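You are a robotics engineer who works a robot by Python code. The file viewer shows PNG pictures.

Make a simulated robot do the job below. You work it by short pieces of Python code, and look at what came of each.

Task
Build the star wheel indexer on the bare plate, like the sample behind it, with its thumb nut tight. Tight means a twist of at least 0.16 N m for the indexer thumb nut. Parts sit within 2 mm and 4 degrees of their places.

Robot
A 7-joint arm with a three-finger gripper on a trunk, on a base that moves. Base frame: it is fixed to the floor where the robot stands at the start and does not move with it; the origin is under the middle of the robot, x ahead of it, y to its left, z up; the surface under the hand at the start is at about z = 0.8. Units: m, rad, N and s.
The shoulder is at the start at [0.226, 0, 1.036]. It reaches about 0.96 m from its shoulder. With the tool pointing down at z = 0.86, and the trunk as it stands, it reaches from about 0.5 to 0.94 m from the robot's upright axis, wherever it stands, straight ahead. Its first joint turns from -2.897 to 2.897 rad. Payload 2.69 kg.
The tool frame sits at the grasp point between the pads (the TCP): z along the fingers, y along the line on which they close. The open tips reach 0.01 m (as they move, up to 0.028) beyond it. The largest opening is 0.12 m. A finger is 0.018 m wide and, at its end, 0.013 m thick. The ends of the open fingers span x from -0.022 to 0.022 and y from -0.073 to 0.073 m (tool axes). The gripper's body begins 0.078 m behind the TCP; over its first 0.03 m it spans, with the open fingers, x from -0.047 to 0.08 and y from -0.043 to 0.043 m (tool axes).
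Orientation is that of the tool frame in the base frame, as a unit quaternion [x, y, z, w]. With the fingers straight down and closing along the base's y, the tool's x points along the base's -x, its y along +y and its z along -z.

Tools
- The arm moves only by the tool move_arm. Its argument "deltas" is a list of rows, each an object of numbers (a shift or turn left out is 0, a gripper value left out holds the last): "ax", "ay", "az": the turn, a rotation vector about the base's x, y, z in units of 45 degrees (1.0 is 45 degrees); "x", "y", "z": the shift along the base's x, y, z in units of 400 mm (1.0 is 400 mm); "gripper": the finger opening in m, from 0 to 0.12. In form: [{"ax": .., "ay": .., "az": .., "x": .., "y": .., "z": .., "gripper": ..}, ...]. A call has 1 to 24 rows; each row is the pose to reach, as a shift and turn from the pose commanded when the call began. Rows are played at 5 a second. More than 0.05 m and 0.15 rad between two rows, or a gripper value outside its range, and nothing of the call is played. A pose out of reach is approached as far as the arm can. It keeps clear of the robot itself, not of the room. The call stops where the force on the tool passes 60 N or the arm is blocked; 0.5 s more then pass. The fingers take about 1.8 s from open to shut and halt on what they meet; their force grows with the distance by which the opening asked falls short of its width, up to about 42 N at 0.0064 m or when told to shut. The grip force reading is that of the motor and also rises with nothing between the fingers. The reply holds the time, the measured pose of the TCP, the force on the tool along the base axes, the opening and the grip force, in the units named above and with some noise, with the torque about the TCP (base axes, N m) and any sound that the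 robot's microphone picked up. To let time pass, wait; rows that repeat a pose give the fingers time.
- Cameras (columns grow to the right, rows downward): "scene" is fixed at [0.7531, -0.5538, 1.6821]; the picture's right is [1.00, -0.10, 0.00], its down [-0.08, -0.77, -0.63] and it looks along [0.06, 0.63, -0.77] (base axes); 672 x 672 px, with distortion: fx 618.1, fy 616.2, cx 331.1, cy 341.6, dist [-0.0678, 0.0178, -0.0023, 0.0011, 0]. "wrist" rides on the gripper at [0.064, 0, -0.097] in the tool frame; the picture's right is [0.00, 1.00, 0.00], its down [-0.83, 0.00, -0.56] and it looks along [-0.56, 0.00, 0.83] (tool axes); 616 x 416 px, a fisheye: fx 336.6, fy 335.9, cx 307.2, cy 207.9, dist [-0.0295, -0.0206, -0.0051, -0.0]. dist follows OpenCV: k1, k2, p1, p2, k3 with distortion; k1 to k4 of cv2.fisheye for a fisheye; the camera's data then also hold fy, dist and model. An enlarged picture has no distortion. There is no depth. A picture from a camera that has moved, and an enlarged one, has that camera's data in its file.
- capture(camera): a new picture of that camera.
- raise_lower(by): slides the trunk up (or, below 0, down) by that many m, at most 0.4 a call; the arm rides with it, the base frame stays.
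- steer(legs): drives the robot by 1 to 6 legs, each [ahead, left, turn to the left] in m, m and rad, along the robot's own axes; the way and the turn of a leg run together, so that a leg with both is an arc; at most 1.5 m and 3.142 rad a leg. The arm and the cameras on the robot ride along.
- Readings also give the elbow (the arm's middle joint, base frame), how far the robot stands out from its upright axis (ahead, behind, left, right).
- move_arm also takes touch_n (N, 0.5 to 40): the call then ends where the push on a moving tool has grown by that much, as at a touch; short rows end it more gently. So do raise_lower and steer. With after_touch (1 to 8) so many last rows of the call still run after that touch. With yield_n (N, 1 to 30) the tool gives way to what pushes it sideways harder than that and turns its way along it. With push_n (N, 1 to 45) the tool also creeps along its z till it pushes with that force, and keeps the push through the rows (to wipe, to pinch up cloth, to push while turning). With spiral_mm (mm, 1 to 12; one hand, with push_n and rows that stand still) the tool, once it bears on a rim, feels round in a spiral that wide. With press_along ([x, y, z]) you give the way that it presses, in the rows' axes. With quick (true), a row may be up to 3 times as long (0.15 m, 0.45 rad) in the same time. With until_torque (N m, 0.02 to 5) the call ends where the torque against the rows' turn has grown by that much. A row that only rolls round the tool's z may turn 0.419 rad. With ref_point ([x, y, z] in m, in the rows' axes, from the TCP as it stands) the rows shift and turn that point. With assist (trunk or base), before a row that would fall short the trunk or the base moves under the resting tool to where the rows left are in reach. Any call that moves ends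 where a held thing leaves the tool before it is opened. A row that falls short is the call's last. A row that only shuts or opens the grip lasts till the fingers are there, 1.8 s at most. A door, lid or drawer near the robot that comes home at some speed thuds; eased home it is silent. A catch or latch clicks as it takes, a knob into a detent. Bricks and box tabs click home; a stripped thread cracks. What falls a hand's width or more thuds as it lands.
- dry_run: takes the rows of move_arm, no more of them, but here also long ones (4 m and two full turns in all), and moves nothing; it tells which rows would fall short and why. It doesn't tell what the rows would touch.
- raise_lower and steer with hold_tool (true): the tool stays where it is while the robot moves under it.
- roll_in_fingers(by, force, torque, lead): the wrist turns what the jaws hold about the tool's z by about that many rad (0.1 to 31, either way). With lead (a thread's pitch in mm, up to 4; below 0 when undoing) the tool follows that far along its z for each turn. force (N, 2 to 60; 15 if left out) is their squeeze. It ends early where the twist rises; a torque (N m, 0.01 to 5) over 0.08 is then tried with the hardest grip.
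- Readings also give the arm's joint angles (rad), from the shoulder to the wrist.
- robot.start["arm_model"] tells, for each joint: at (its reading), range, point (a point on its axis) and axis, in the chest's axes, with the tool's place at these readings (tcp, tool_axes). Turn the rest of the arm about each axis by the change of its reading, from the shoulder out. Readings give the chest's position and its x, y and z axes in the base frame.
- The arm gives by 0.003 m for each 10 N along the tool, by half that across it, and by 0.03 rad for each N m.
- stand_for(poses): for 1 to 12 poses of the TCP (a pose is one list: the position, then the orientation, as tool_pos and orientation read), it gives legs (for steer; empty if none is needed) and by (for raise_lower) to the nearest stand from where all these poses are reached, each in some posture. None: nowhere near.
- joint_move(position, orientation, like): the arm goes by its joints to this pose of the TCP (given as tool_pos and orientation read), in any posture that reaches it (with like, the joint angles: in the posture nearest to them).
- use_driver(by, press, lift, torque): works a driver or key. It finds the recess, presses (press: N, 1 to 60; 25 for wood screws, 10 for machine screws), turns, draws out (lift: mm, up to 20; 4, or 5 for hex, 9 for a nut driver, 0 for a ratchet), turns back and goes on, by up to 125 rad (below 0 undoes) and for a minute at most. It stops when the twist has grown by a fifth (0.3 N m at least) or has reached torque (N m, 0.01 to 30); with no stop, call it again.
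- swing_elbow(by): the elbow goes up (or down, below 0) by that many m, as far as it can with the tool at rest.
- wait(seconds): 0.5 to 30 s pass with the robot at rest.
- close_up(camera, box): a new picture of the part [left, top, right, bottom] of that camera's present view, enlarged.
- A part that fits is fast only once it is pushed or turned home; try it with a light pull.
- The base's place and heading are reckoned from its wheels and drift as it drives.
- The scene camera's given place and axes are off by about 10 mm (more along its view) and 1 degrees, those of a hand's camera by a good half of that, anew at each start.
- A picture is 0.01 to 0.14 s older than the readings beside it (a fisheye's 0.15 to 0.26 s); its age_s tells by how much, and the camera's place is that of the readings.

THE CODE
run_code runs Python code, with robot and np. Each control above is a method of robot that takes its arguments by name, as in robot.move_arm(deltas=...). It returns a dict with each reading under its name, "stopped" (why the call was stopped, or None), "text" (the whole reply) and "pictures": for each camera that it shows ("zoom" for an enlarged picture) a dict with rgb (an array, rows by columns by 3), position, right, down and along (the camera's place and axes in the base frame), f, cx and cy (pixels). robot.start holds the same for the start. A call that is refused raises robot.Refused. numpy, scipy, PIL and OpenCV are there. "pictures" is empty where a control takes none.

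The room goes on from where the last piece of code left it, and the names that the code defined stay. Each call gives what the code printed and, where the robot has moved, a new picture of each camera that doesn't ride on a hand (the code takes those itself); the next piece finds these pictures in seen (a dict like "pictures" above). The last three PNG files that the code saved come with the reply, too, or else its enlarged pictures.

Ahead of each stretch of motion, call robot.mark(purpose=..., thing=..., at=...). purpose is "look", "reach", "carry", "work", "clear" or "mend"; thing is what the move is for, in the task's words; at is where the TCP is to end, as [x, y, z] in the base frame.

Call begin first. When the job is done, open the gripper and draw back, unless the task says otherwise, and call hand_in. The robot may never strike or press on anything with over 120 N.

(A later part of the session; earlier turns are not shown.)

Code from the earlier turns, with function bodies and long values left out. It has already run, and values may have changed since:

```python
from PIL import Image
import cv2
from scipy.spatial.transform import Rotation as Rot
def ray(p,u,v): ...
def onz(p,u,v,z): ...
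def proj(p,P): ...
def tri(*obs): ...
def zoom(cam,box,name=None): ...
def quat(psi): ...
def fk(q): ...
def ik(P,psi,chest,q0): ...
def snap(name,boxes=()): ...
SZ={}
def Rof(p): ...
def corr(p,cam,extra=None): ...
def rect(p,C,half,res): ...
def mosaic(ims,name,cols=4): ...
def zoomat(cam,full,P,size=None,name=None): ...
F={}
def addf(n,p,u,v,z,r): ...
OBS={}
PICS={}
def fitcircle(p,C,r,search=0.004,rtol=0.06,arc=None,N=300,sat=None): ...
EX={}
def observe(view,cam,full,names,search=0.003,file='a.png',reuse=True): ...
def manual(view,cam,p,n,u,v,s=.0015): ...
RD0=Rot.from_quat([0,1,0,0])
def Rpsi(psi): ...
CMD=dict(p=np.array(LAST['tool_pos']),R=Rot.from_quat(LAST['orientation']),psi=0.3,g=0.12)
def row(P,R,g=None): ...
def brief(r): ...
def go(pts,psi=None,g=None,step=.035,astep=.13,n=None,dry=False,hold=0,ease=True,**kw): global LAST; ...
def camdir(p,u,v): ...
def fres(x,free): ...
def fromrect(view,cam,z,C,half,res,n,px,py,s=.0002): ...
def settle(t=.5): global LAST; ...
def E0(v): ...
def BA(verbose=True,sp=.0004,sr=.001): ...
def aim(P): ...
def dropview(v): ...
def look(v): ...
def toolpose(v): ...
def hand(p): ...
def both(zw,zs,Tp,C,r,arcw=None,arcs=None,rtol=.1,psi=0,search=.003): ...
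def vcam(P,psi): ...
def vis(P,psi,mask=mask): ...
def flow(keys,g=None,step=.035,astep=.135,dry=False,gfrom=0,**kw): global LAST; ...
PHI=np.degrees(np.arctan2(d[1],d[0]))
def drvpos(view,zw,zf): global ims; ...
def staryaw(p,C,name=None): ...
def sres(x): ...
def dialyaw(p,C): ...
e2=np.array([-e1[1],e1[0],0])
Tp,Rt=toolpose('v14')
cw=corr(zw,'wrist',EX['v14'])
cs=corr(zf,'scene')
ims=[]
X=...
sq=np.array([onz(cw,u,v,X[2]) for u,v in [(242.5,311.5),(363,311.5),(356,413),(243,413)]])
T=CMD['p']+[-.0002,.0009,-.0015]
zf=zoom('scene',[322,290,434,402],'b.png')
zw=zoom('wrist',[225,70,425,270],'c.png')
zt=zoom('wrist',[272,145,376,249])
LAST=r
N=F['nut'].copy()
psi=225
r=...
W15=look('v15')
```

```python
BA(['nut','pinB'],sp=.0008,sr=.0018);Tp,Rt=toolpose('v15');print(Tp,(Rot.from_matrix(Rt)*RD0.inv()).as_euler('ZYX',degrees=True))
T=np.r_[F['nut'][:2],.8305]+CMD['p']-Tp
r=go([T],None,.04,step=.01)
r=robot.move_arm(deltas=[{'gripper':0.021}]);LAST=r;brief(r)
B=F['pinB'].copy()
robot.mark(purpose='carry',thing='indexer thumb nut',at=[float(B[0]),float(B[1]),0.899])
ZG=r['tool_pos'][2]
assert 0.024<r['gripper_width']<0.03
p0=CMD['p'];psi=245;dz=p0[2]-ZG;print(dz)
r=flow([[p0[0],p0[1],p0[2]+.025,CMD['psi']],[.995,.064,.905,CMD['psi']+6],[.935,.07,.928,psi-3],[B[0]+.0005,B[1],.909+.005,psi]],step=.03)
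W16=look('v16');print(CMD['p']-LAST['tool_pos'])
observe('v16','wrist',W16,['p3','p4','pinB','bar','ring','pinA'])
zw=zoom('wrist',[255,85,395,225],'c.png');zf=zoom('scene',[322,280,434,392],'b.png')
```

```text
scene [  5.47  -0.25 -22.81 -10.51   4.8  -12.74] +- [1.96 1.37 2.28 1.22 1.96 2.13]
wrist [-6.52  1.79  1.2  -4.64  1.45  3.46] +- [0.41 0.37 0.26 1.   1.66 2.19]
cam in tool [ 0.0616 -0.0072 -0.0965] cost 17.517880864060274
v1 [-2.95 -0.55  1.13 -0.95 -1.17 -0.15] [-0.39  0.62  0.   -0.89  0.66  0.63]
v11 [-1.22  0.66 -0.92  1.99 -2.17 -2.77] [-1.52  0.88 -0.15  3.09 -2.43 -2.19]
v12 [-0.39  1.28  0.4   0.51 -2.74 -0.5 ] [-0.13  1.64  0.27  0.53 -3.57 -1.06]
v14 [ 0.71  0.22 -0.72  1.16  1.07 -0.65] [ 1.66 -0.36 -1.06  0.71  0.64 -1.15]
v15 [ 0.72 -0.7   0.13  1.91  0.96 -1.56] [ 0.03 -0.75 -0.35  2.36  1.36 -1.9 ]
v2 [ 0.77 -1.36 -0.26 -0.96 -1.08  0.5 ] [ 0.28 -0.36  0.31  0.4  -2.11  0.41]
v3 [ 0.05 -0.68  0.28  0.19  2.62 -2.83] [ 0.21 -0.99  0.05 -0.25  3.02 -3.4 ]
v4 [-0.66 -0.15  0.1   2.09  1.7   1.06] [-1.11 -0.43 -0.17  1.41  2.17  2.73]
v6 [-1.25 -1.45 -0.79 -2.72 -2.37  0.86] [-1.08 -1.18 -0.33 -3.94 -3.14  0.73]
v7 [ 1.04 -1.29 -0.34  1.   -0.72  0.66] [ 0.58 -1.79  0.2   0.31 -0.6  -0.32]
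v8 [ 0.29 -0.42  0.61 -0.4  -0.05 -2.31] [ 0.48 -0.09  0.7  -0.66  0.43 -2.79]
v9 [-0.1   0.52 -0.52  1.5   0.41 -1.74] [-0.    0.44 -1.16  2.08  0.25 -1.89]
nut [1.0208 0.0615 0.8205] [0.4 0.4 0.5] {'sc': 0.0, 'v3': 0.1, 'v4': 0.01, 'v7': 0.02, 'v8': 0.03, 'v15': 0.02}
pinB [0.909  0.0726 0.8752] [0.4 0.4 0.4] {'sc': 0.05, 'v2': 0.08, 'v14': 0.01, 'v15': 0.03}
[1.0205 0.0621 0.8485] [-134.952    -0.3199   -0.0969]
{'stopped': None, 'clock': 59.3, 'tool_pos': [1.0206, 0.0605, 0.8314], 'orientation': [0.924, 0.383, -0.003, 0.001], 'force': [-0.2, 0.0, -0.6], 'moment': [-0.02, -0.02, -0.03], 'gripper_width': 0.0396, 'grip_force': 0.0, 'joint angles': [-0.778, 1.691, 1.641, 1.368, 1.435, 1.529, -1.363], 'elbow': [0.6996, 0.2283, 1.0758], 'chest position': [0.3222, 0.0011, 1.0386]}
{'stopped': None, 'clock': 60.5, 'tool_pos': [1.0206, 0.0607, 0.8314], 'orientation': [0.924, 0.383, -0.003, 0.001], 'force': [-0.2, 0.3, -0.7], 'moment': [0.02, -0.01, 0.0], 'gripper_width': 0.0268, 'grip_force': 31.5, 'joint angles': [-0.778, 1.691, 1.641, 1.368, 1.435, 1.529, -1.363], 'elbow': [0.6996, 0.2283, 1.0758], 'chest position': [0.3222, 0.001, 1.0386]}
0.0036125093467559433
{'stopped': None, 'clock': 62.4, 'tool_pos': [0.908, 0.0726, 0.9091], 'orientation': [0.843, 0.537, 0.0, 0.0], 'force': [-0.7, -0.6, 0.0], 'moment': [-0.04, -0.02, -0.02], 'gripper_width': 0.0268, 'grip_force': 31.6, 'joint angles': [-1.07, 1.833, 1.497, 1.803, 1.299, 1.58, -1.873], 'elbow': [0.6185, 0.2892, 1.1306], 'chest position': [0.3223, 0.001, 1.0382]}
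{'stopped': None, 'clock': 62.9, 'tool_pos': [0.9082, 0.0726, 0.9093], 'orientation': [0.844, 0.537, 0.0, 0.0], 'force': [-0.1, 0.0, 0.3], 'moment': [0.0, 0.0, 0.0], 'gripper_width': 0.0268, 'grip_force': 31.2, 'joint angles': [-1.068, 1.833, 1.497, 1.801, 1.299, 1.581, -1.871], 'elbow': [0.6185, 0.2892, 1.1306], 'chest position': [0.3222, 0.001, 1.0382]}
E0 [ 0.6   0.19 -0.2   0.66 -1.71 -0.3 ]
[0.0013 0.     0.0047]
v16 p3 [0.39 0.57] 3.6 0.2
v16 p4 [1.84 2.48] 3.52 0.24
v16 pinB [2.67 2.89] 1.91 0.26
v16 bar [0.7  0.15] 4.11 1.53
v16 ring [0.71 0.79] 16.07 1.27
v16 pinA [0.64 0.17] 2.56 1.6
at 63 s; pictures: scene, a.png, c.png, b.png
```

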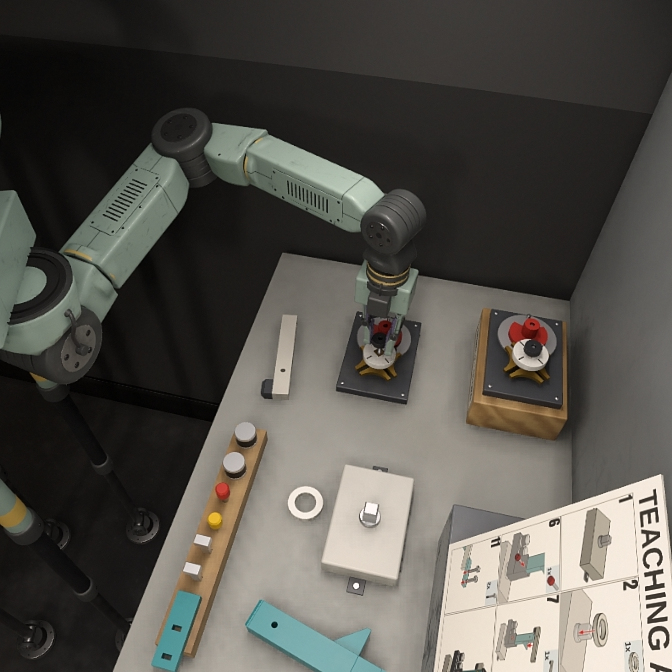

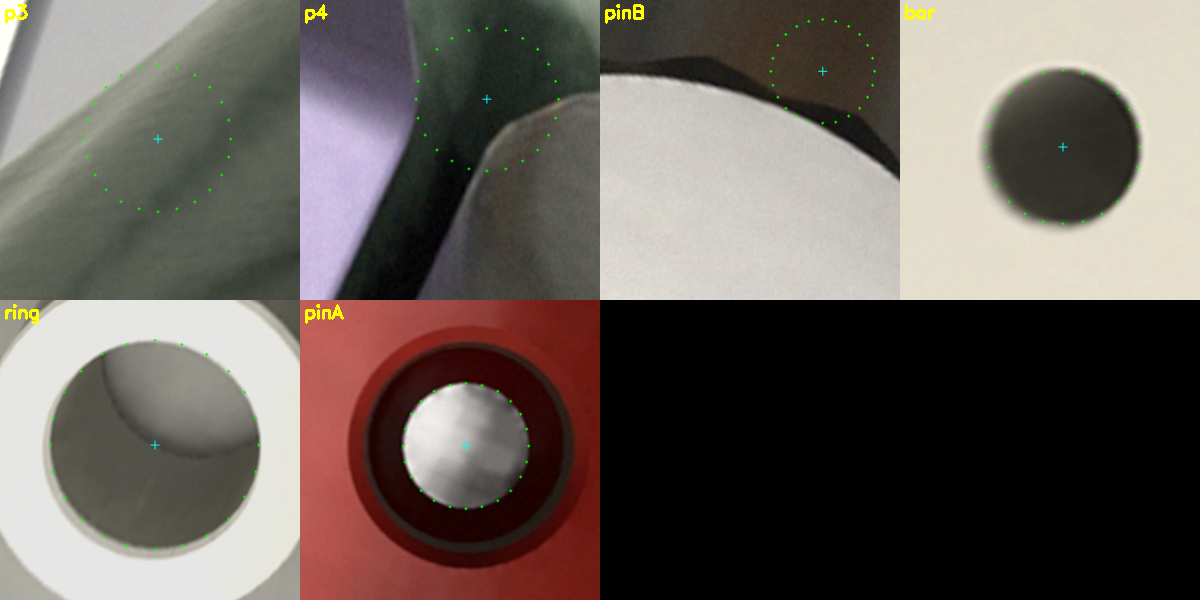

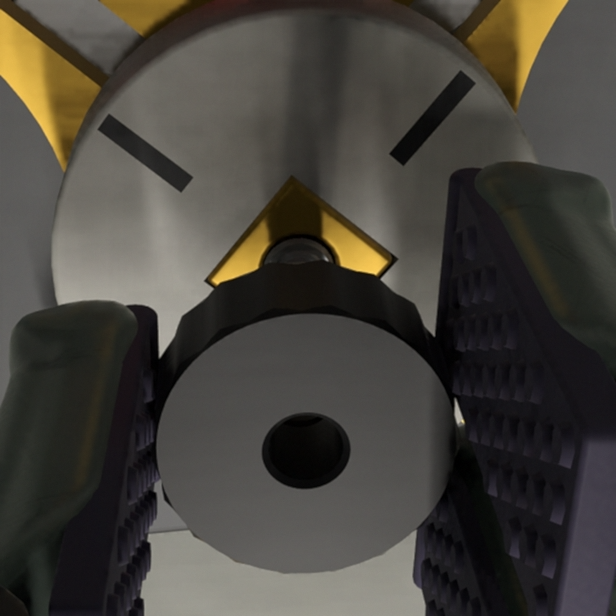

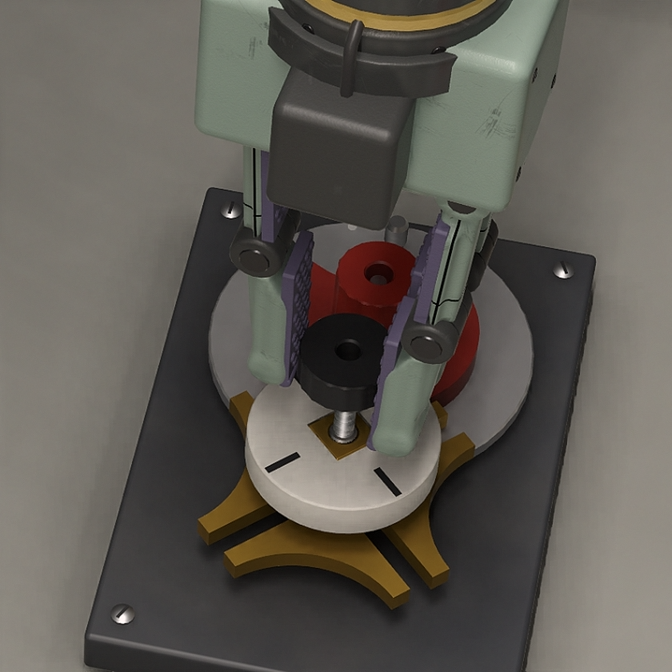

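```python
for n in ('p3','p4','pinB'):OBS.pop(('v16',n))
BA(['pinB','pinA'],sp=.0008,sr=.0018);Tp,Rt=toolpose('v16');print(Tp,(Rot.from_matrix(Rt)*RD0.inv()).as_euler('ZYX',degrees=True))
cw=corr(zw,'wrist',EX['v16']);cs=corr(zf,'scene');ims=[]
def stereo(cw,cs,C,r,aw=None,as_=None,rtol=.05,search=.003):
    P,rr,sc,v=fitcircle(cw,C,r,search,rtol,aw,N=400);ims.append(v)
    P2,r2,sc,v=fitcircle(cs,C,r,search,rtol,as_,N=400);ims.append(v)
    X,e=tri((cs,*proj(cs,P2)[0]),(cw,*proj(cw,P)[0]));print(P,round(rr,5),P2,round(r2,5),'->',X,e);return X
X1=stereo(cw,cs,np.r_[F['pinB'][:2],.8984],.0134)
X2=stereo(cw,cs,np.r_[F['pinB'][:2],.8984],.0039)
X3=stereo(cw,cs,np.r_[F['pinB'][:2],.8615],.0279,np.r_[10:150:2],np.r_[150:290:2],.02)
print('sample')
c6=corr(PICS[('v6','sdrv')],'wrist',EX['v6']);C=F['sdrv']-e2*.0602+[0,0,.016]
X4=stereo(corr(PICS[('v2','sdrv')],'wrist',EX['v2']),corr(SZ['sample'],'scene'),C,.0134)
print(X4[2]-F['s1'][2]+F['p1'][2],X4[2]-F['sdrv'][2]+F['drvA'][2])
mosaic(ims,'a.png')
```

```text
scene [  5.17  -0.2  -22.9  -10.42   5.11 -12.56] +- [1.92 1.35 2.25 1.2  1.91 2.08]
wrist [-6.57  1.74  1.17 -4.83  1.47  3.62] +- [0.4  0.36 0.25 0.94 1.62 2.15]
cam in tool [ 0.0617 -0.0073 -0.0965] cost 17.95141679112057
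v1 [-3.06 -0.47  1.05 -0.89 -1.14 -0.39] [-0.39  0.62  0.   -0.89  0.66  0.63]
v11 [-1.15  0.67 -0.88  1.97 -2.19 -2.74] [-1.52  0.88 -0.15  3.09 -2.43 -2.19]
v12 [-0.35  1.25  0.37  0.51 -2.77 -0.48] [-0.13  1.64  0.27  0.53 -3.57 -1.06]
v14 [ 0.78  0.23 -0.68  1.09  1.06 -0.56] [ 1.66 -0.36 -1.06  0.71  0.64 -1.15]
v15 [ 0.79 -0.73  0.12  1.88  0.91 -1.53] [ 0.03 -0.75 -0.35  2.36  1.36 -1.9 ]
v16 [ 0.14  0.13 -0.13  0.29 -1.34  0.05] [ 0.6   0.19 -0.2   0.66 -1.71 -0.3 ]
v2 [ 0.74 -1.31 -0.29 -0.92 -1.05  0.3 ] [ 0.28 -0.36  0.31  0.4  -2.11  0.41]
v3 [ 0.08 -0.67  0.27  0.18  2.63 -2.96] [ 0.21 -0.99  0.05 -0.25  3.02 -3.4 ]
v4 [-0.63 -0.11  0.07  2.12  1.7   0.91] [-1.11 -0.43 -0.17  1.41  2.17  2.73]
v6 [-1.27 -1.43 -0.79 -2.79 -2.42  0.74] [-1.08 -1.18 -0.33 -3.94 -3.14  0.73]
v7 [ 1.11 -1.3  -0.33  1.01 -0.71  0.72] [ 0.58 -1.79  0.2   0.31 -0.6  -0.32]
v8 [ 0.36 -0.43  0.63 -0.38 -0.05 -2.26] [ 0.48 -0.09  0.7  -0.66  0.43 -2.79]
v9 [-0.1   0.51 -0.56  1.68  0.43 -1.79] [-0.    0.44 -1.16  2.08  0.25 -1.89]
pinB [0.909  0.0727 0.8752] [0.4 0.4 0.4] {'sc': 0.05, 'v2': 0.08, 'v14': 0.01, 'v15': 0.03}
pinA [0.9279 0.1297 0.8588] [0.5 0.5 0.5] {'sc': 0.09, 'v2': 0.08, 'v6': 0.07, 'v11': 0.03, 'v14': 0.04, 'v16': 0.05}
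[0.9077 0.0725 0.9094] [-115.0462   -0.0283   -0.0105]
[0.9076 0.0718 0.8984] 0.0135 [0.9078 0.0724 0.8984] 0.01342 -> [0.9077 0.0721 0.8988] [0.0, 0.0]
[0.9076 0.0718 0.8984] 0.00396 [0.9078 0.0725 0.8984] 0.004 -> [0.9077 0.0721 0.8989] [0.0, 0.0]
[0.9098 0.0732 0.8615] 0.02767 [0.9089 0.0717 0.8615] 0.02787 -> [0.9094 0.0727 0.8601] [0.0002, 0.0002]
sample
[ 1.1358 -0.0033  0.9487] 0.01334 [ 1.1365 -0.0039  0.9487] 0.01381 -> [ 1.137  -0.003   0.9478] [0.0002, 0.0002]
0.8774509069512837 0.8769095629348252
at 63 s; pictures: a.png
```

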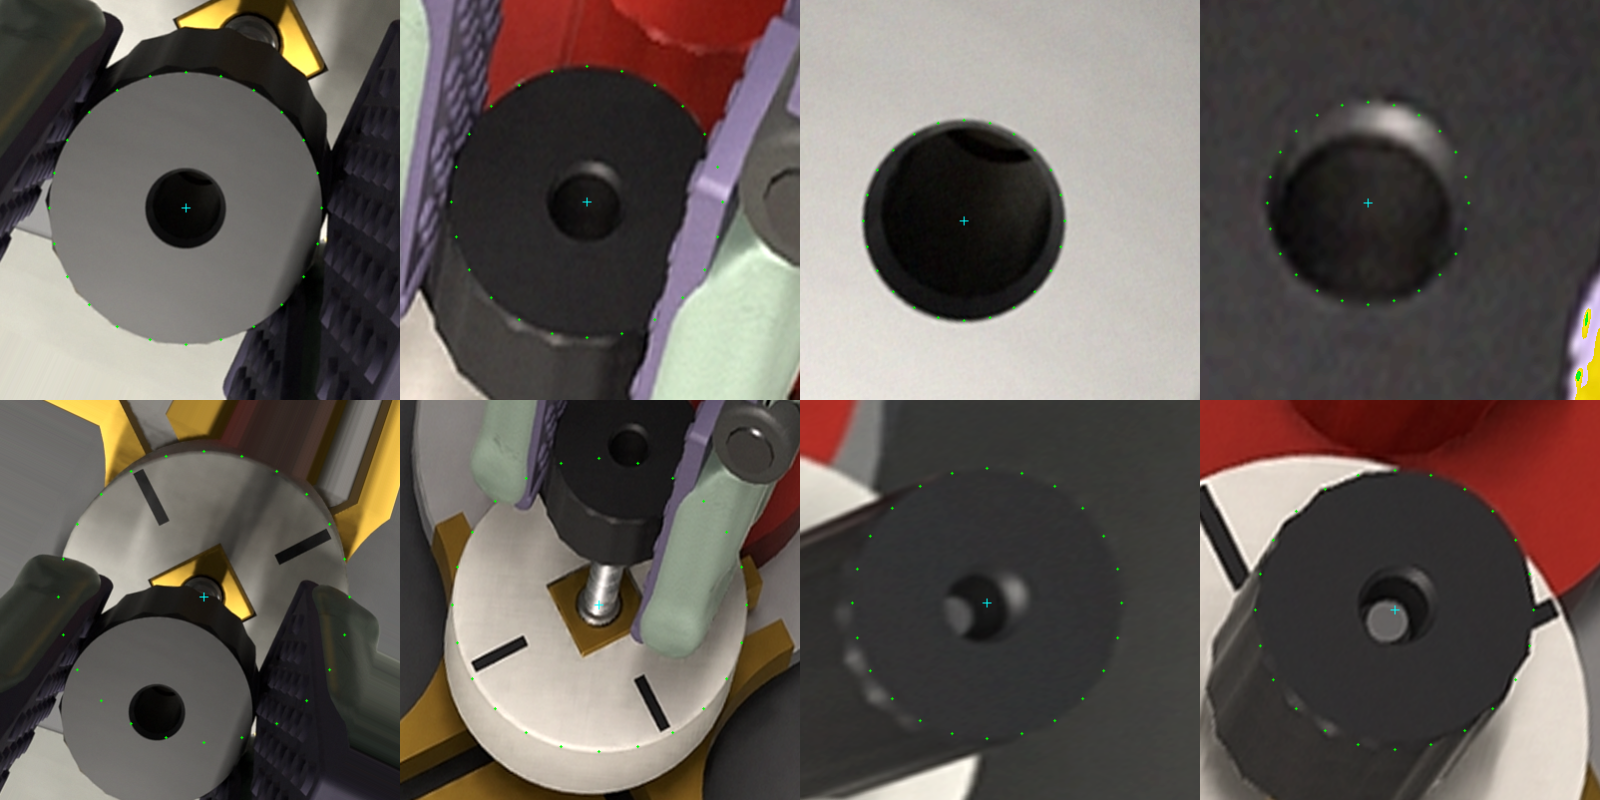

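```python
T=CMD['p']+[.0013,.0006,-.006]
r=robot.move_arm(deltas=[row(T+[0,0,.003],CMD['R']),row(T,CMD['R'])]);LAST=r;brief(r);CMD['p']=T
r=robot.move_arm(deltas=[row(T,CMD['R'])]*6,push_n=5);LAST=r;print(r['text'])
zf=zoom('scene',[322,280,434,392],'b.png');zw=zoom('wrist',[255,85,395,225],'c.png')
ims=[];P,rr,sc,v=fitcircle(corr(zf,'scene'),np.r_[F['pinB'][:2],r['tool_pos'][2]-.0106],.0134);print(P)
P,rr,sc,v=fitcircle(hand(zw),np.r_[0,0,-.0106],.0134);print(P,rr)
```

```text
{'stopped': None, 'clock': 63.6, 'tool_pos': [0.9116, 0.0727, 0.9044], 'orientation': [0.844, 0.537, 0.0, 0.0], 'force': [-0.3, 1.4, -0.3], 'moment': [0.01, 0.0, 0.03], 'gripper_width': 0.0268, 'grip_force': 31.3, 'joint angles': [-1.063, 1.826, 1.51, 1.796, 1.309, 1.573, -1.869], 'elbow': [0.6226, 0.2874, 1.1294], 'chest position': [0.3222, 0.001, 1.0382]}
clock: 65.1
tool_pos: [0.909, 0.0729, 0.8962]
orientation: [0.844, 0.537, -0.001, -0.002]
force: [-3.3, -0.2, 1.6]
mean force: [-1.44, 0.55, 1.03]
moment: [0.01, 0.08, 0.01]
gripper_width: 0.0268
grip_force: 31.9
joint angles: [-1.061, 1.817, 1.522, 1.801, 1.318, 1.566, -1.871]
elbow: [0.6225, 0.2911, 1.127]
joints allow a turn about the tool's z of: [4.887, -1.222]
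trunk travel left (down, up): [-0.614, -0.001]
robot x, y, heading: [0.1946, -0.0005, 0.003]
stands out: [0.766, 0.306, 0.361, 0.306]
chest position: [0.322, 0.0011, 1.0383]
chest axes: [[1.0, 0.0051, 0.0003], [-0.0051, 1.0, 0.0], [-0.0003, 0.0, 1.0]]
[0.9099 0.0728 0.8856]
[ 0.0004  0.0002 -0.0106] 0.013442284299796195
at 65 s; pictures: scene, b.png, c.png
```

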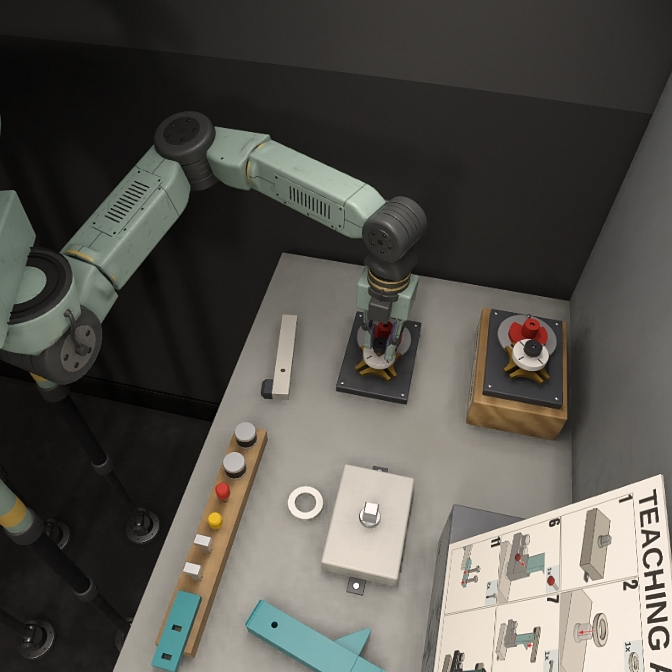

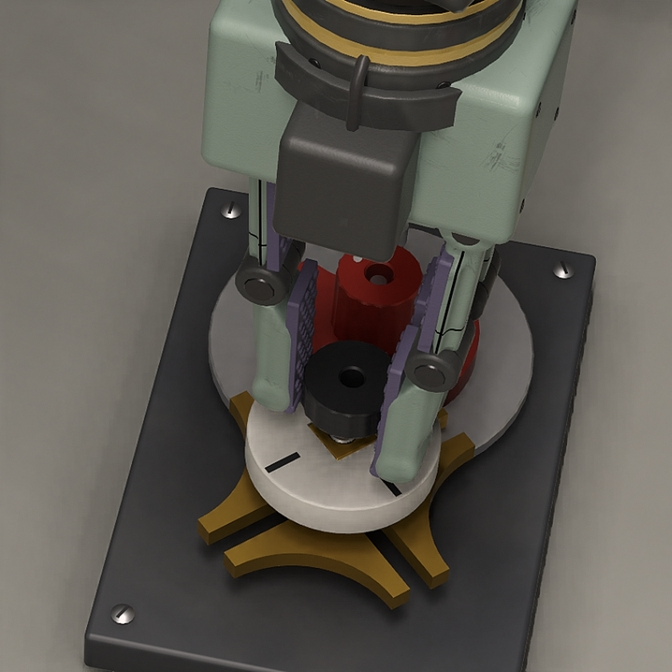

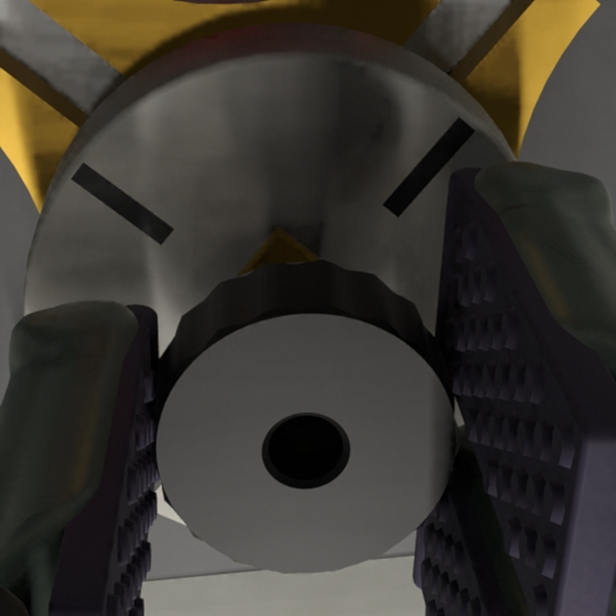

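```python
robot.mark(purpose='work',thing='indexer thumb nut',at=[0.909,0.0727,0.888])
angs=[.15]+list(np.arange(1,11)*.4+.1)+[4.3]
rows=[dict(x=-.0007/.4,az=float(-a/(np.pi/4))) for a in angs]
r=robot.move_arm(deltas=rows,push_n=5,until_torque=.15);LAST=r;print(r['text'])
zf=zoom('scene',[322,280,434,392],'b.png');zw=zoom('wrist',[255,85,395,225],'c.png')
P,rr,sc,v=fitcircle(hand(zw),np.r_[0,0,-.0106],.0134);print(P,rr)
```

```text
clock: 68.2
tool_pos: [0.9116, 0.0712, 0.8925]
orientation: [0.012, 1.0, 0.002, 0.0]
force: [0.2, -0.8, 3.8]
moment: [0.03, 0.06, 0.01]
gripper_width: 0.0268
grip_force: 31.8
joint angles: [-1.042, 1.63, 1.386, 1.81, 1.471, 1.737, 2.393]
elbow: [0.6314, 0.2949, 1.0626]
joints allow a turn about the tool's z of: [0.524, -5.585]
trunk travel left (down, up): [-0.614, -0.001]
robot x, y, heading: [0.1946, -0.0005, 0.003]
stands out: [0.765, 0.306, 0.361, 0.306]
chest position: [0.322, 0.001, 1.0383]
chest axes: [[1.0, 0.0051, 0.0003], [-0.0051, 1.0, 0.0001], [-0.0003, -0.0001, 1.0]]
[ 0.0003  0.0001 -0.0106] 0.013410318847475622
at 68 s; pictures: scene, b.png, c.png
```

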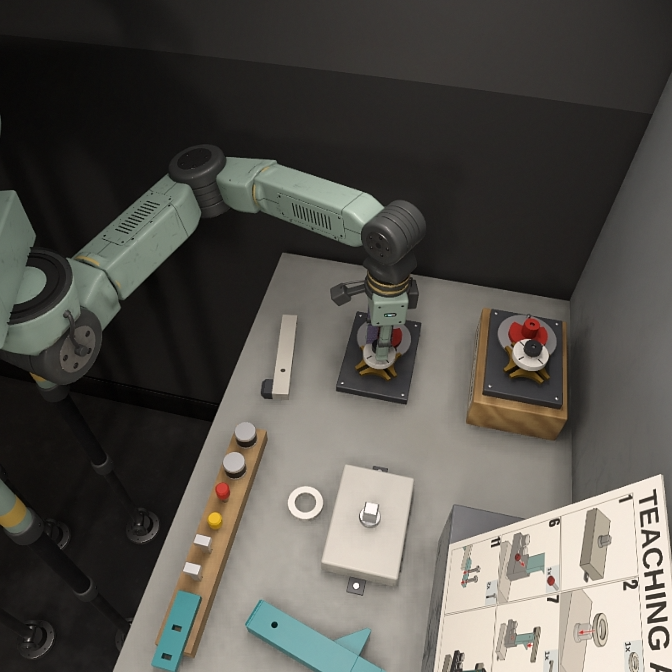

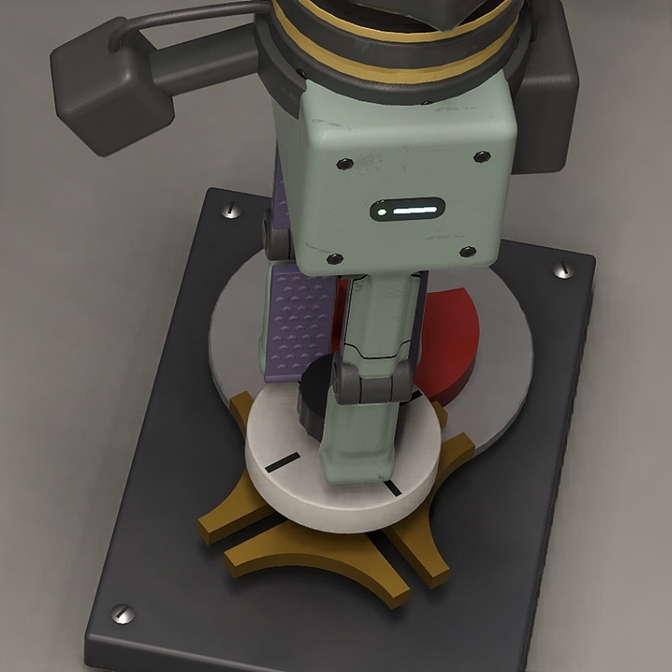

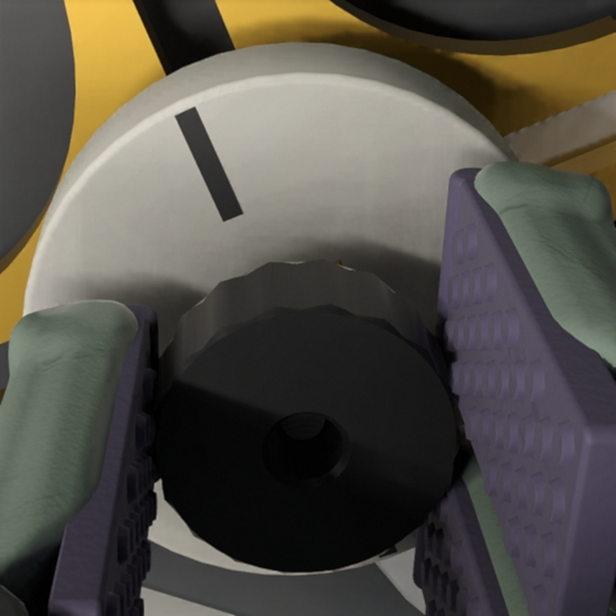

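```python
W17=look('v17')
observe('v17','wrist',W17,['p1','p2','p3','p4','pinA','s3','s1','sdrv'])
zw=zoom('wrist',[255,85,395,225]);zf=zoom('scene',[322,280,434,392])
```

```text
{'stopped': None, 'clock': 68.7, 'tool_pos': [0.9116, 0.0712, 0.8925], 'orientation': [0.014, 1.0, 0.002, 0.001], 'force': [0.4, -0.9, 4.7], 'moment': [0.05, 0.03, 0.0], 'gripper_width': 0.0268, 'grip_force': 31.1, 'joint angles': [-1.042, 1.63, 1.386, 1.81, 1.473, 1.738, 2.393], 'elbow': [0.6314, 0.2949, 1.0626], 'chest position': [0.322, 0.001, 1.0383]}
E0 [ 1.41  0.    1.47 -2.22 -0.57 -1.25]
v17 p1 [ 3.22 -0.12] 3.6 0.48
v17 p2 [-1.26 -0.79] 3.48 0.25
v17 p3 [ 2.9  -1.38] 3.6 0.64
v17 p4 [ 3.16 -1.43] 3.4 0.48
v17 pinA [ 1.15 -3.03] 2.34 0.26
v17 s3 [-1.3   2.51] 3.43 0.32
v17 s1 [ 3.77 -1.17] 3.4 0.44
sdrv out
at 69 s; pictures: scene, w.png, a.png
```

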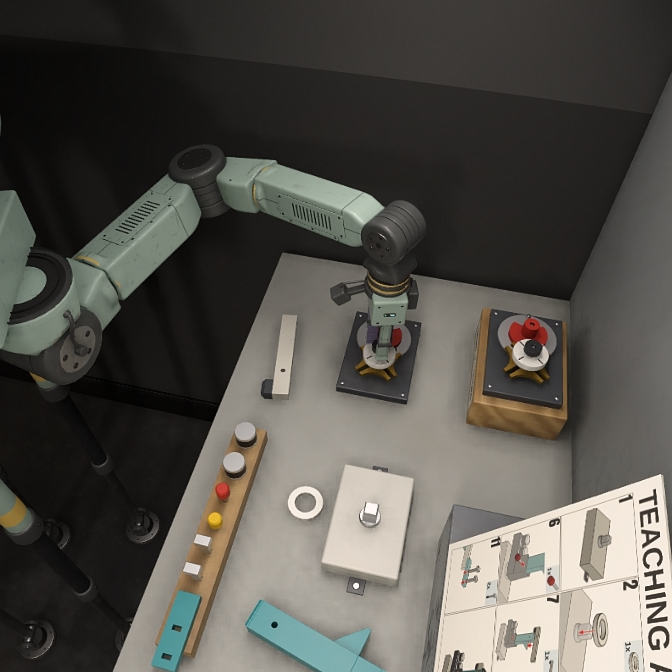

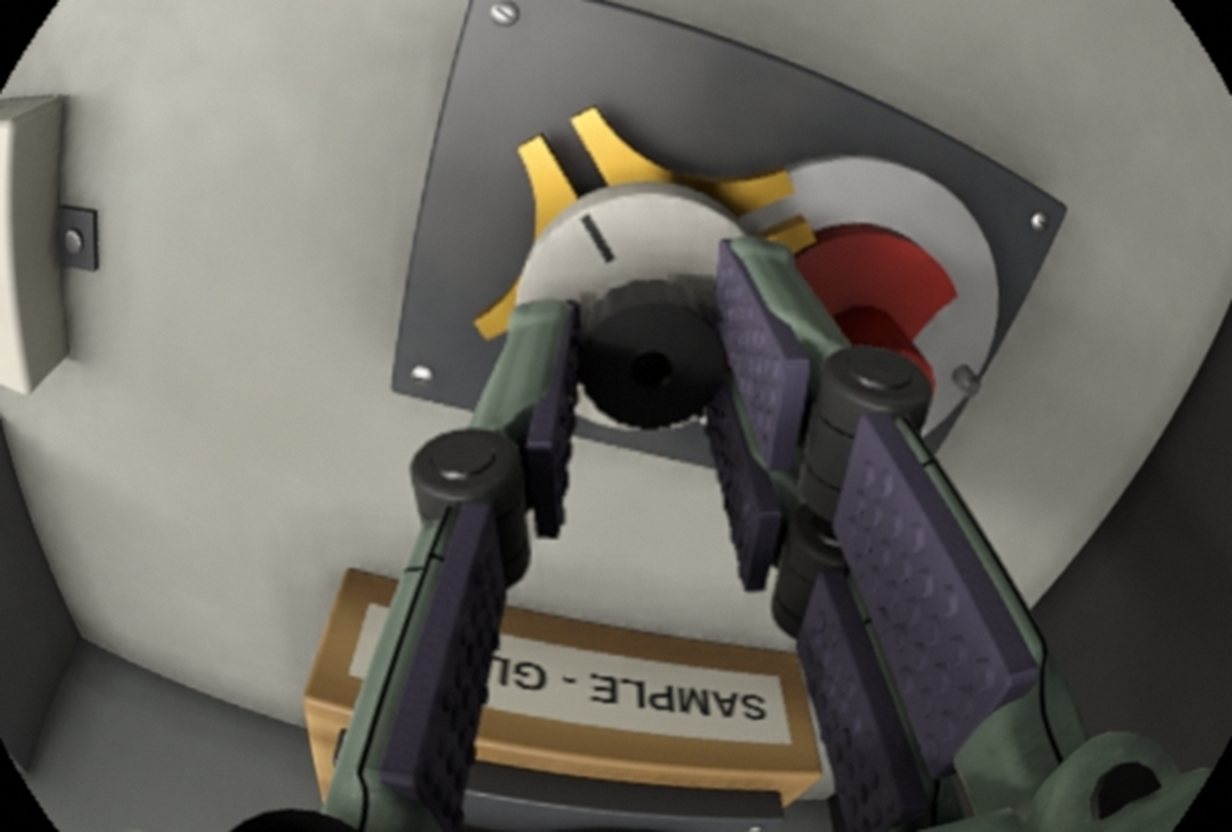

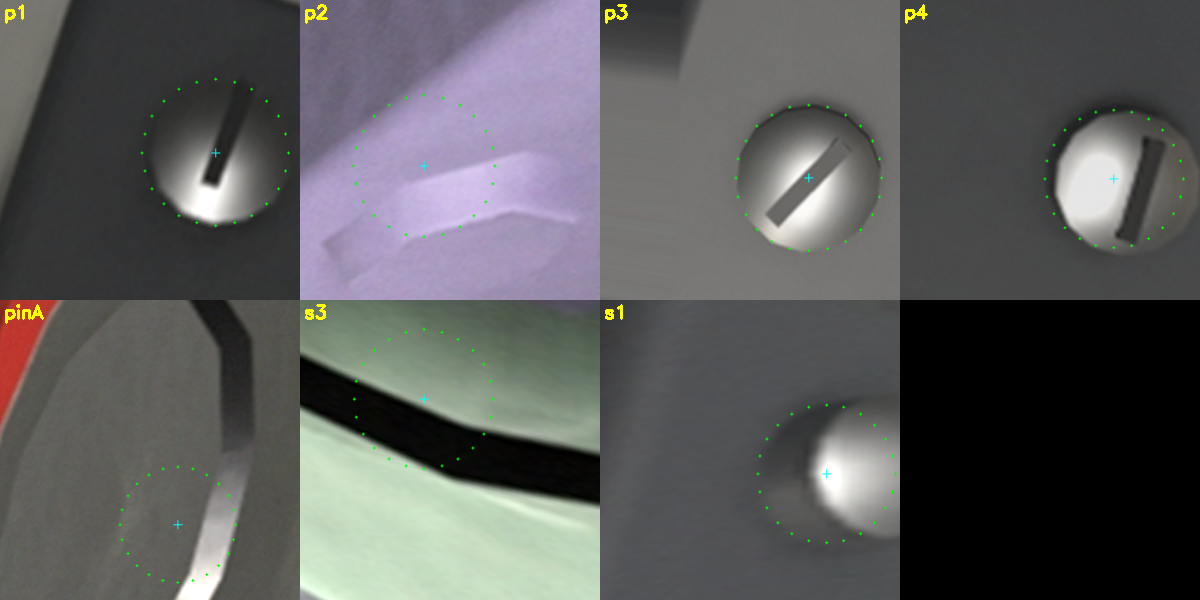

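```python
dropview('v17')
r=robot.roll_in_fingers(by=13,force=15,torque=.25,lead=1.0);LAST=r;print(r['text'])
zf=zoom('scene',[322,280,434,392],'b.png');zw=zoom('wrist',[255,85,395,225],'c.png')
```

```text
clock: 102.2
tool_pos: [0.9097, 0.0731, 0.8905]
orientation: [0.972, -0.236, -0.003, -0.002]
force: [0.2, 0.9, -0.1]
mean force: [0.01, 0.29, 0.17]
moment: [0.0, -0.01, -0.04]
gripper_width: 0.0407
grip_force: 0.1
joint angles: [-1.063, 1.864, 1.573, 1.806, 1.288, 1.508, -0.253]
elbow: [0.6204, 0.2863, 1.1404]
trunk travel left (down, up): [-0.613, 0.0]
robot x, y, heading: [0.1946, -0.0005, 0.003]
stands out: [0.797, 0.306, 0.359, 0.306]
chest position: [0.3222, 0.001, 1.0382]
chest axes: [[1.0, 0.0051, 0.0], [-0.0051, 1.0, 0.0], [0.0, 0.0, 1.0]]
fingers rolled: 13.003
strokes: 6
at 102 s; pictures: scene, b.png, c.png
```

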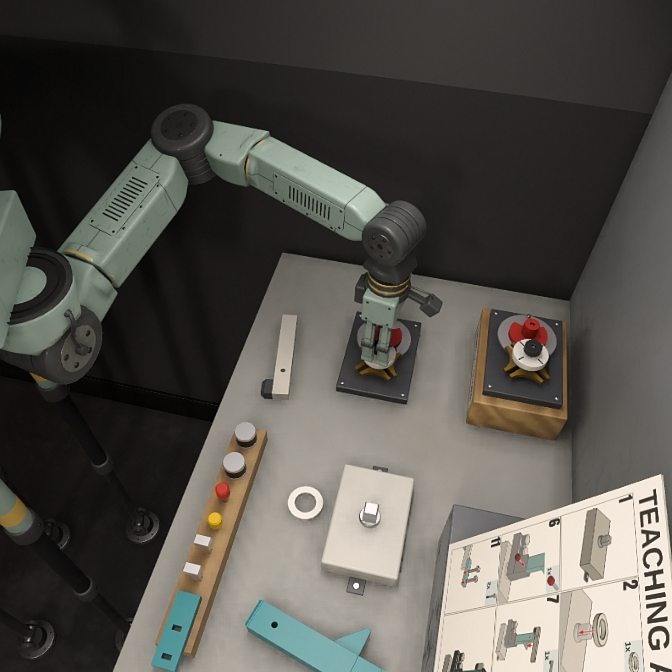

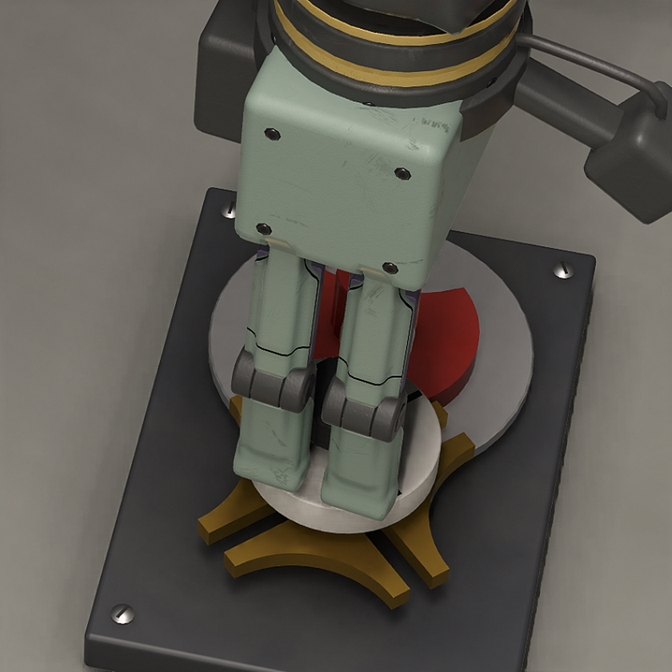

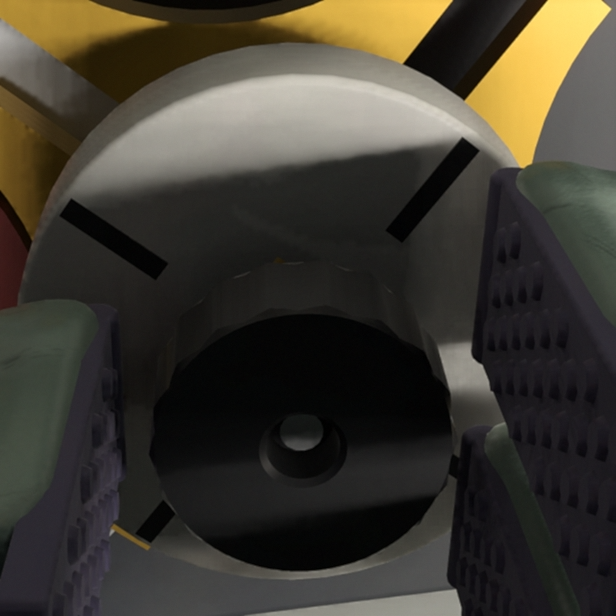

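```python
r=robot.roll_in_fingers(by=25,force=15,torque=.25,lead=1.0);LAST=r;print(r['text'])
zf=zoom('scene',[322,280,434,392],'b.png');zw=zoom('wrist',[255,85,395,225],'c.png')
```

```text
clock: 129.8
tool_pos: [0.9103, 0.0731, 0.8901]
orientation: [0.786, -0.618, -0.008, -0.002]
force: [0.6, -0.1, 1.1]
mean force: [-0.02, -0.46, 0.15]
moment: [0.0, 0.02, 0.01]
gripper_width: 0.0407
grip_force: 0.1
joint angles: [-1.054, 1.817, 1.539, 1.803, 1.326, 1.559, 0.586]
elbow: [0.6254, 0.2903, 1.1268]
trunk travel left (down, up): [-0.613, 0.0]
robot x, y, heading: [0.1946, -0.0005, 0.003]
stands out: [0.767, 0.306, 0.36, 0.306]
chest position: [0.3222, 0.0011, 1.0382]
chest axes: [[1.0, 0.0052, 0.0], [-0.0052, 1.0, 0.0], [0.0, 0.0, 1.0]]
fingers rolled: 8.168
strokes: 6
stopped: the twist at the wrist rose to the torque asked for
at 130 s; pictures: scene, b.png, c.png
```

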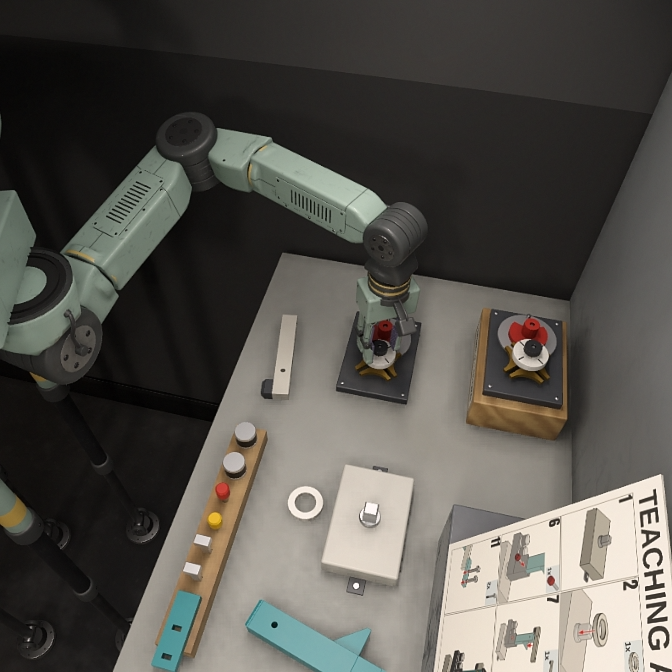

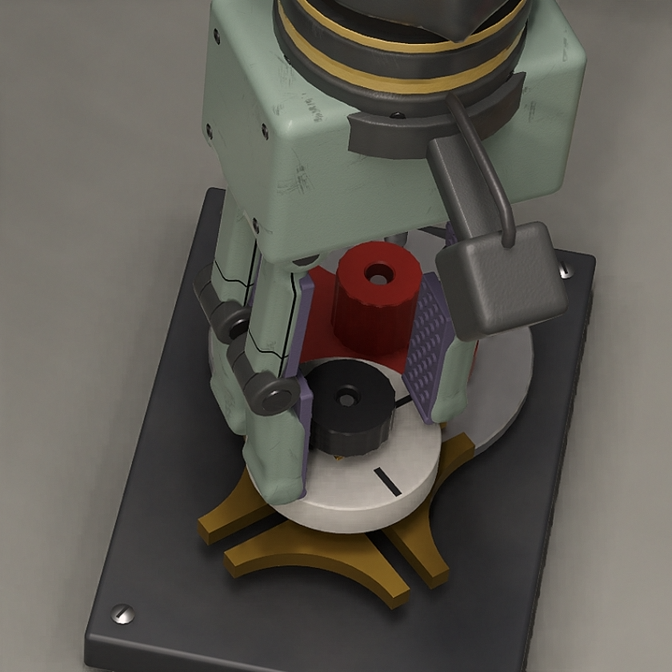

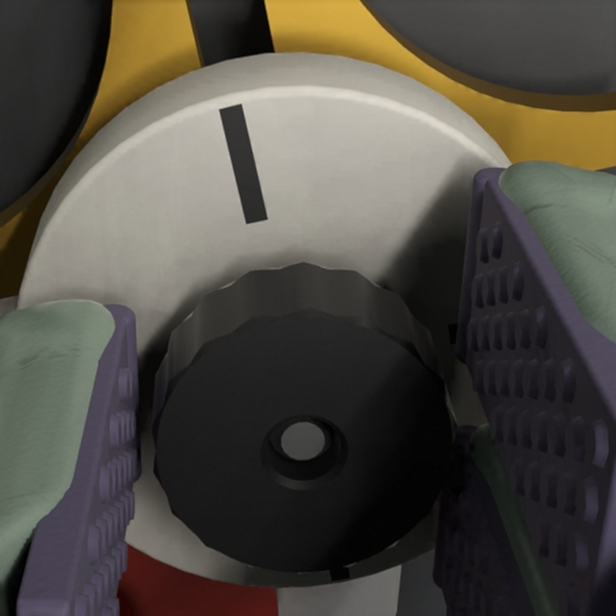

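```python
def height(c,axis,z0,r,arc=None,rtol=.05,search=.002):
    P,rr,sc,v=fitcircle(c,np.r_[axis[:2],z0],r,search,rtol,arc,N=400);ims.append(v)
    o=c['position'];d=P-o;t=((axis[:2]-o[:2])@d[:2])/(d[:2]@d[:2]);X=o+t*d;return X[2],np.linalg.norm(X[:2]-axis[:2]),rr
ims=[];cs=corr(zf,'scene');zs=zoom('scene',[468,301,580,413]);css=corr(zs,'scene')
sh=np.mean([F['s'+i]-F['p'+i] for i in '1234'],0);print(sh)
for c,ax,dz in ((cs,F['pinB'],0),(css,F['pinB']+sh,sh[2])):
    for z0,r_,se in ((.8775,.0134,.002),(.8775,.004,.0015),(.8752,.002,.001)):
        z,e,rr=height(c,ax,z0+dz,r_,search=se);print(round(z-dz,4),round(e,4),round(rr,4))
mosaic(ims,'a.png',3)
```

```text
[ 0.2284 -0.0752  0.0703]
0.8773 0.0 0.0134
0.8775 0.0001 0.004
0.8752 0.0001 0.002
0.8766 0.0001 0.0138
0.8773 0.0001 0.004
0.8751 0.0001 0.002
at 130 s; pictures: a.png
```

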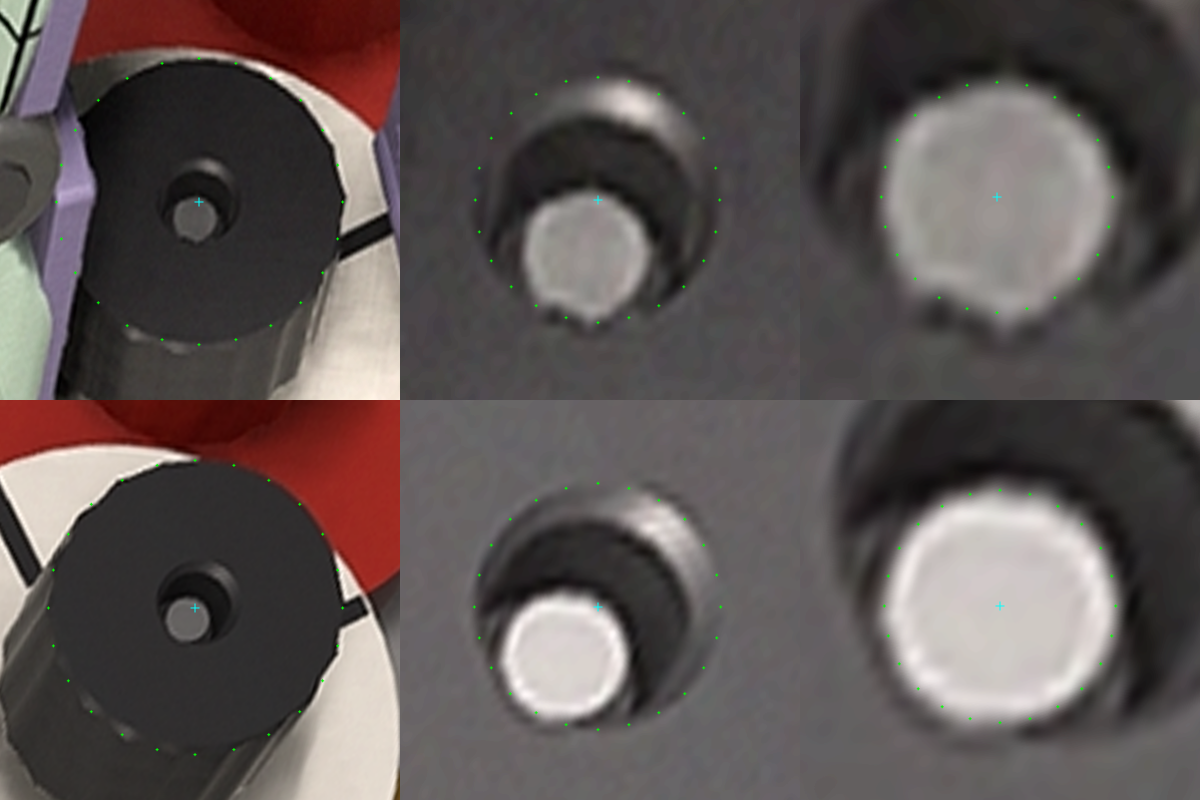

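```python
CMD.update(p=np.array(LAST['tool_pos']),R=Rot.from_quat(LAST['orientation']),psi=0)
p0=CMD['p'].copy()
robot.mark(purpose='clear',thing='star wheel indexer',at=[0.79,0.04,1.02])
r=flow([[p0[0],p0[1],.925,0],[.88,.065,.98,0],[.79,.04,1.02,0]],step=.03)
settle()
zb=zoom('scene',[324,298,436,410],'b.png');zs=zoom('scene',[468,301,580,413]);cb=corr(zb,'scene');css=corr(zs,'scene');ims=[]
for c,s_ in ((cb,np.zeros(3)),(css,sh)):
    print([tuple(np.round(np.array(height(c,ax+s_,z0+s_[2],r_,arc,rt))-[s_[2],0,0],4).tolist()) for ax,z0,r_,arc,rt in ((F['pinB'],.8775,.004,None,.05),(F['pinB'],.8605,.0279,np.r_[140:380:2],.02),(F['pinA'],.862,.0042,None,.05))])
ims=[];mid=(F['pinA']+F['pinB'])/2
for c,s_ in ((cb,np.zeros(3)),(css,sh)):
    im=cv2.resize(c['rgb'],None,fx=1.3,fy=1.3,interpolation=cv2.INTER_CUBIC);P=[]
    for k in range(4):
        Rz=Rot.from_euler('z',PHI+45+90*k,degrees=True)
        P+=[np.r_[F['pinB'][:2],.8363]+Rz.apply([.0425,y,0]) for y in (-.0098,-.004,.004,.0098)]+[np.r_[F['pinB'][:2],.8608]+Rz.apply([x,0,0]) for x in (.017,.026)]
    P+=[np.r_[F['pinA'][:2],.8397]+Rot.from_euler('z',PHI+a,degrees=True).apply([.032,0,0]) for a in(-49.3,49.3)]+[np.r_[F['pinA'][:2],.8375]+e2*.0424]
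    for u,v in proj(c,np.array(P)+s_): cv2.circle(im,(int(round(u*1.3)),int(round(v*1.3))),2,(0,255,0),-1)
    ims.append(im)
mosaic(ims,'a.png',2)
```

```text
{'stopped': None, 'clock': 131.9, 'tool_pos': [0.7892, 0.0371, 1.0193], 'orientation': [0.787, -0.617, -0.006, -0.003], 'force': [0.1, -0.6, 0.3], 'moment': [-0.02, 0.01, 0.0], 'gripper_width': 0.0407, 'grip_force': 0.0, 'joint angles': [-1.26, 1.99, 1.176, 2.066, 1.019, 1.7, 0.412], 'elbow': [0.5541, 0.2992, 1.1946], 'chest position': [0.3222, 0.001, 1.0382]}
{'stopped': None, 'clock': 132.4, 'tool_pos': [0.7896, 0.0382, 1.0201], 'orientation': [0.787, -0.617, -0.007, -0.002], 'force': [-0.4, -0.5, 0.4], 'moment': [-0.01, -0.03, 0.02], 'gripper_width': 0.0407, 'grip_force': 0.0, 'joint angles': [-1.258, 1.99, 1.178, 2.063, 1.018, 1.702, 0.414], 'elbow': [0.5523, 0.3008, 1.194], 'chest position': [0.3222, 0.001, 1.0382]}
[(0.8774, 0.0, 0.004), (0.8602, 0.0003, 0.0279), (0.8618, 0.0001, 0.0042)]
[(0.8773, 0.0001, 0.004), (0.8601, 0.0001, 0.028), (0.8619, 0.0, 0.0042)]
at 132 s; pictures: scene, b.png, a.png
```

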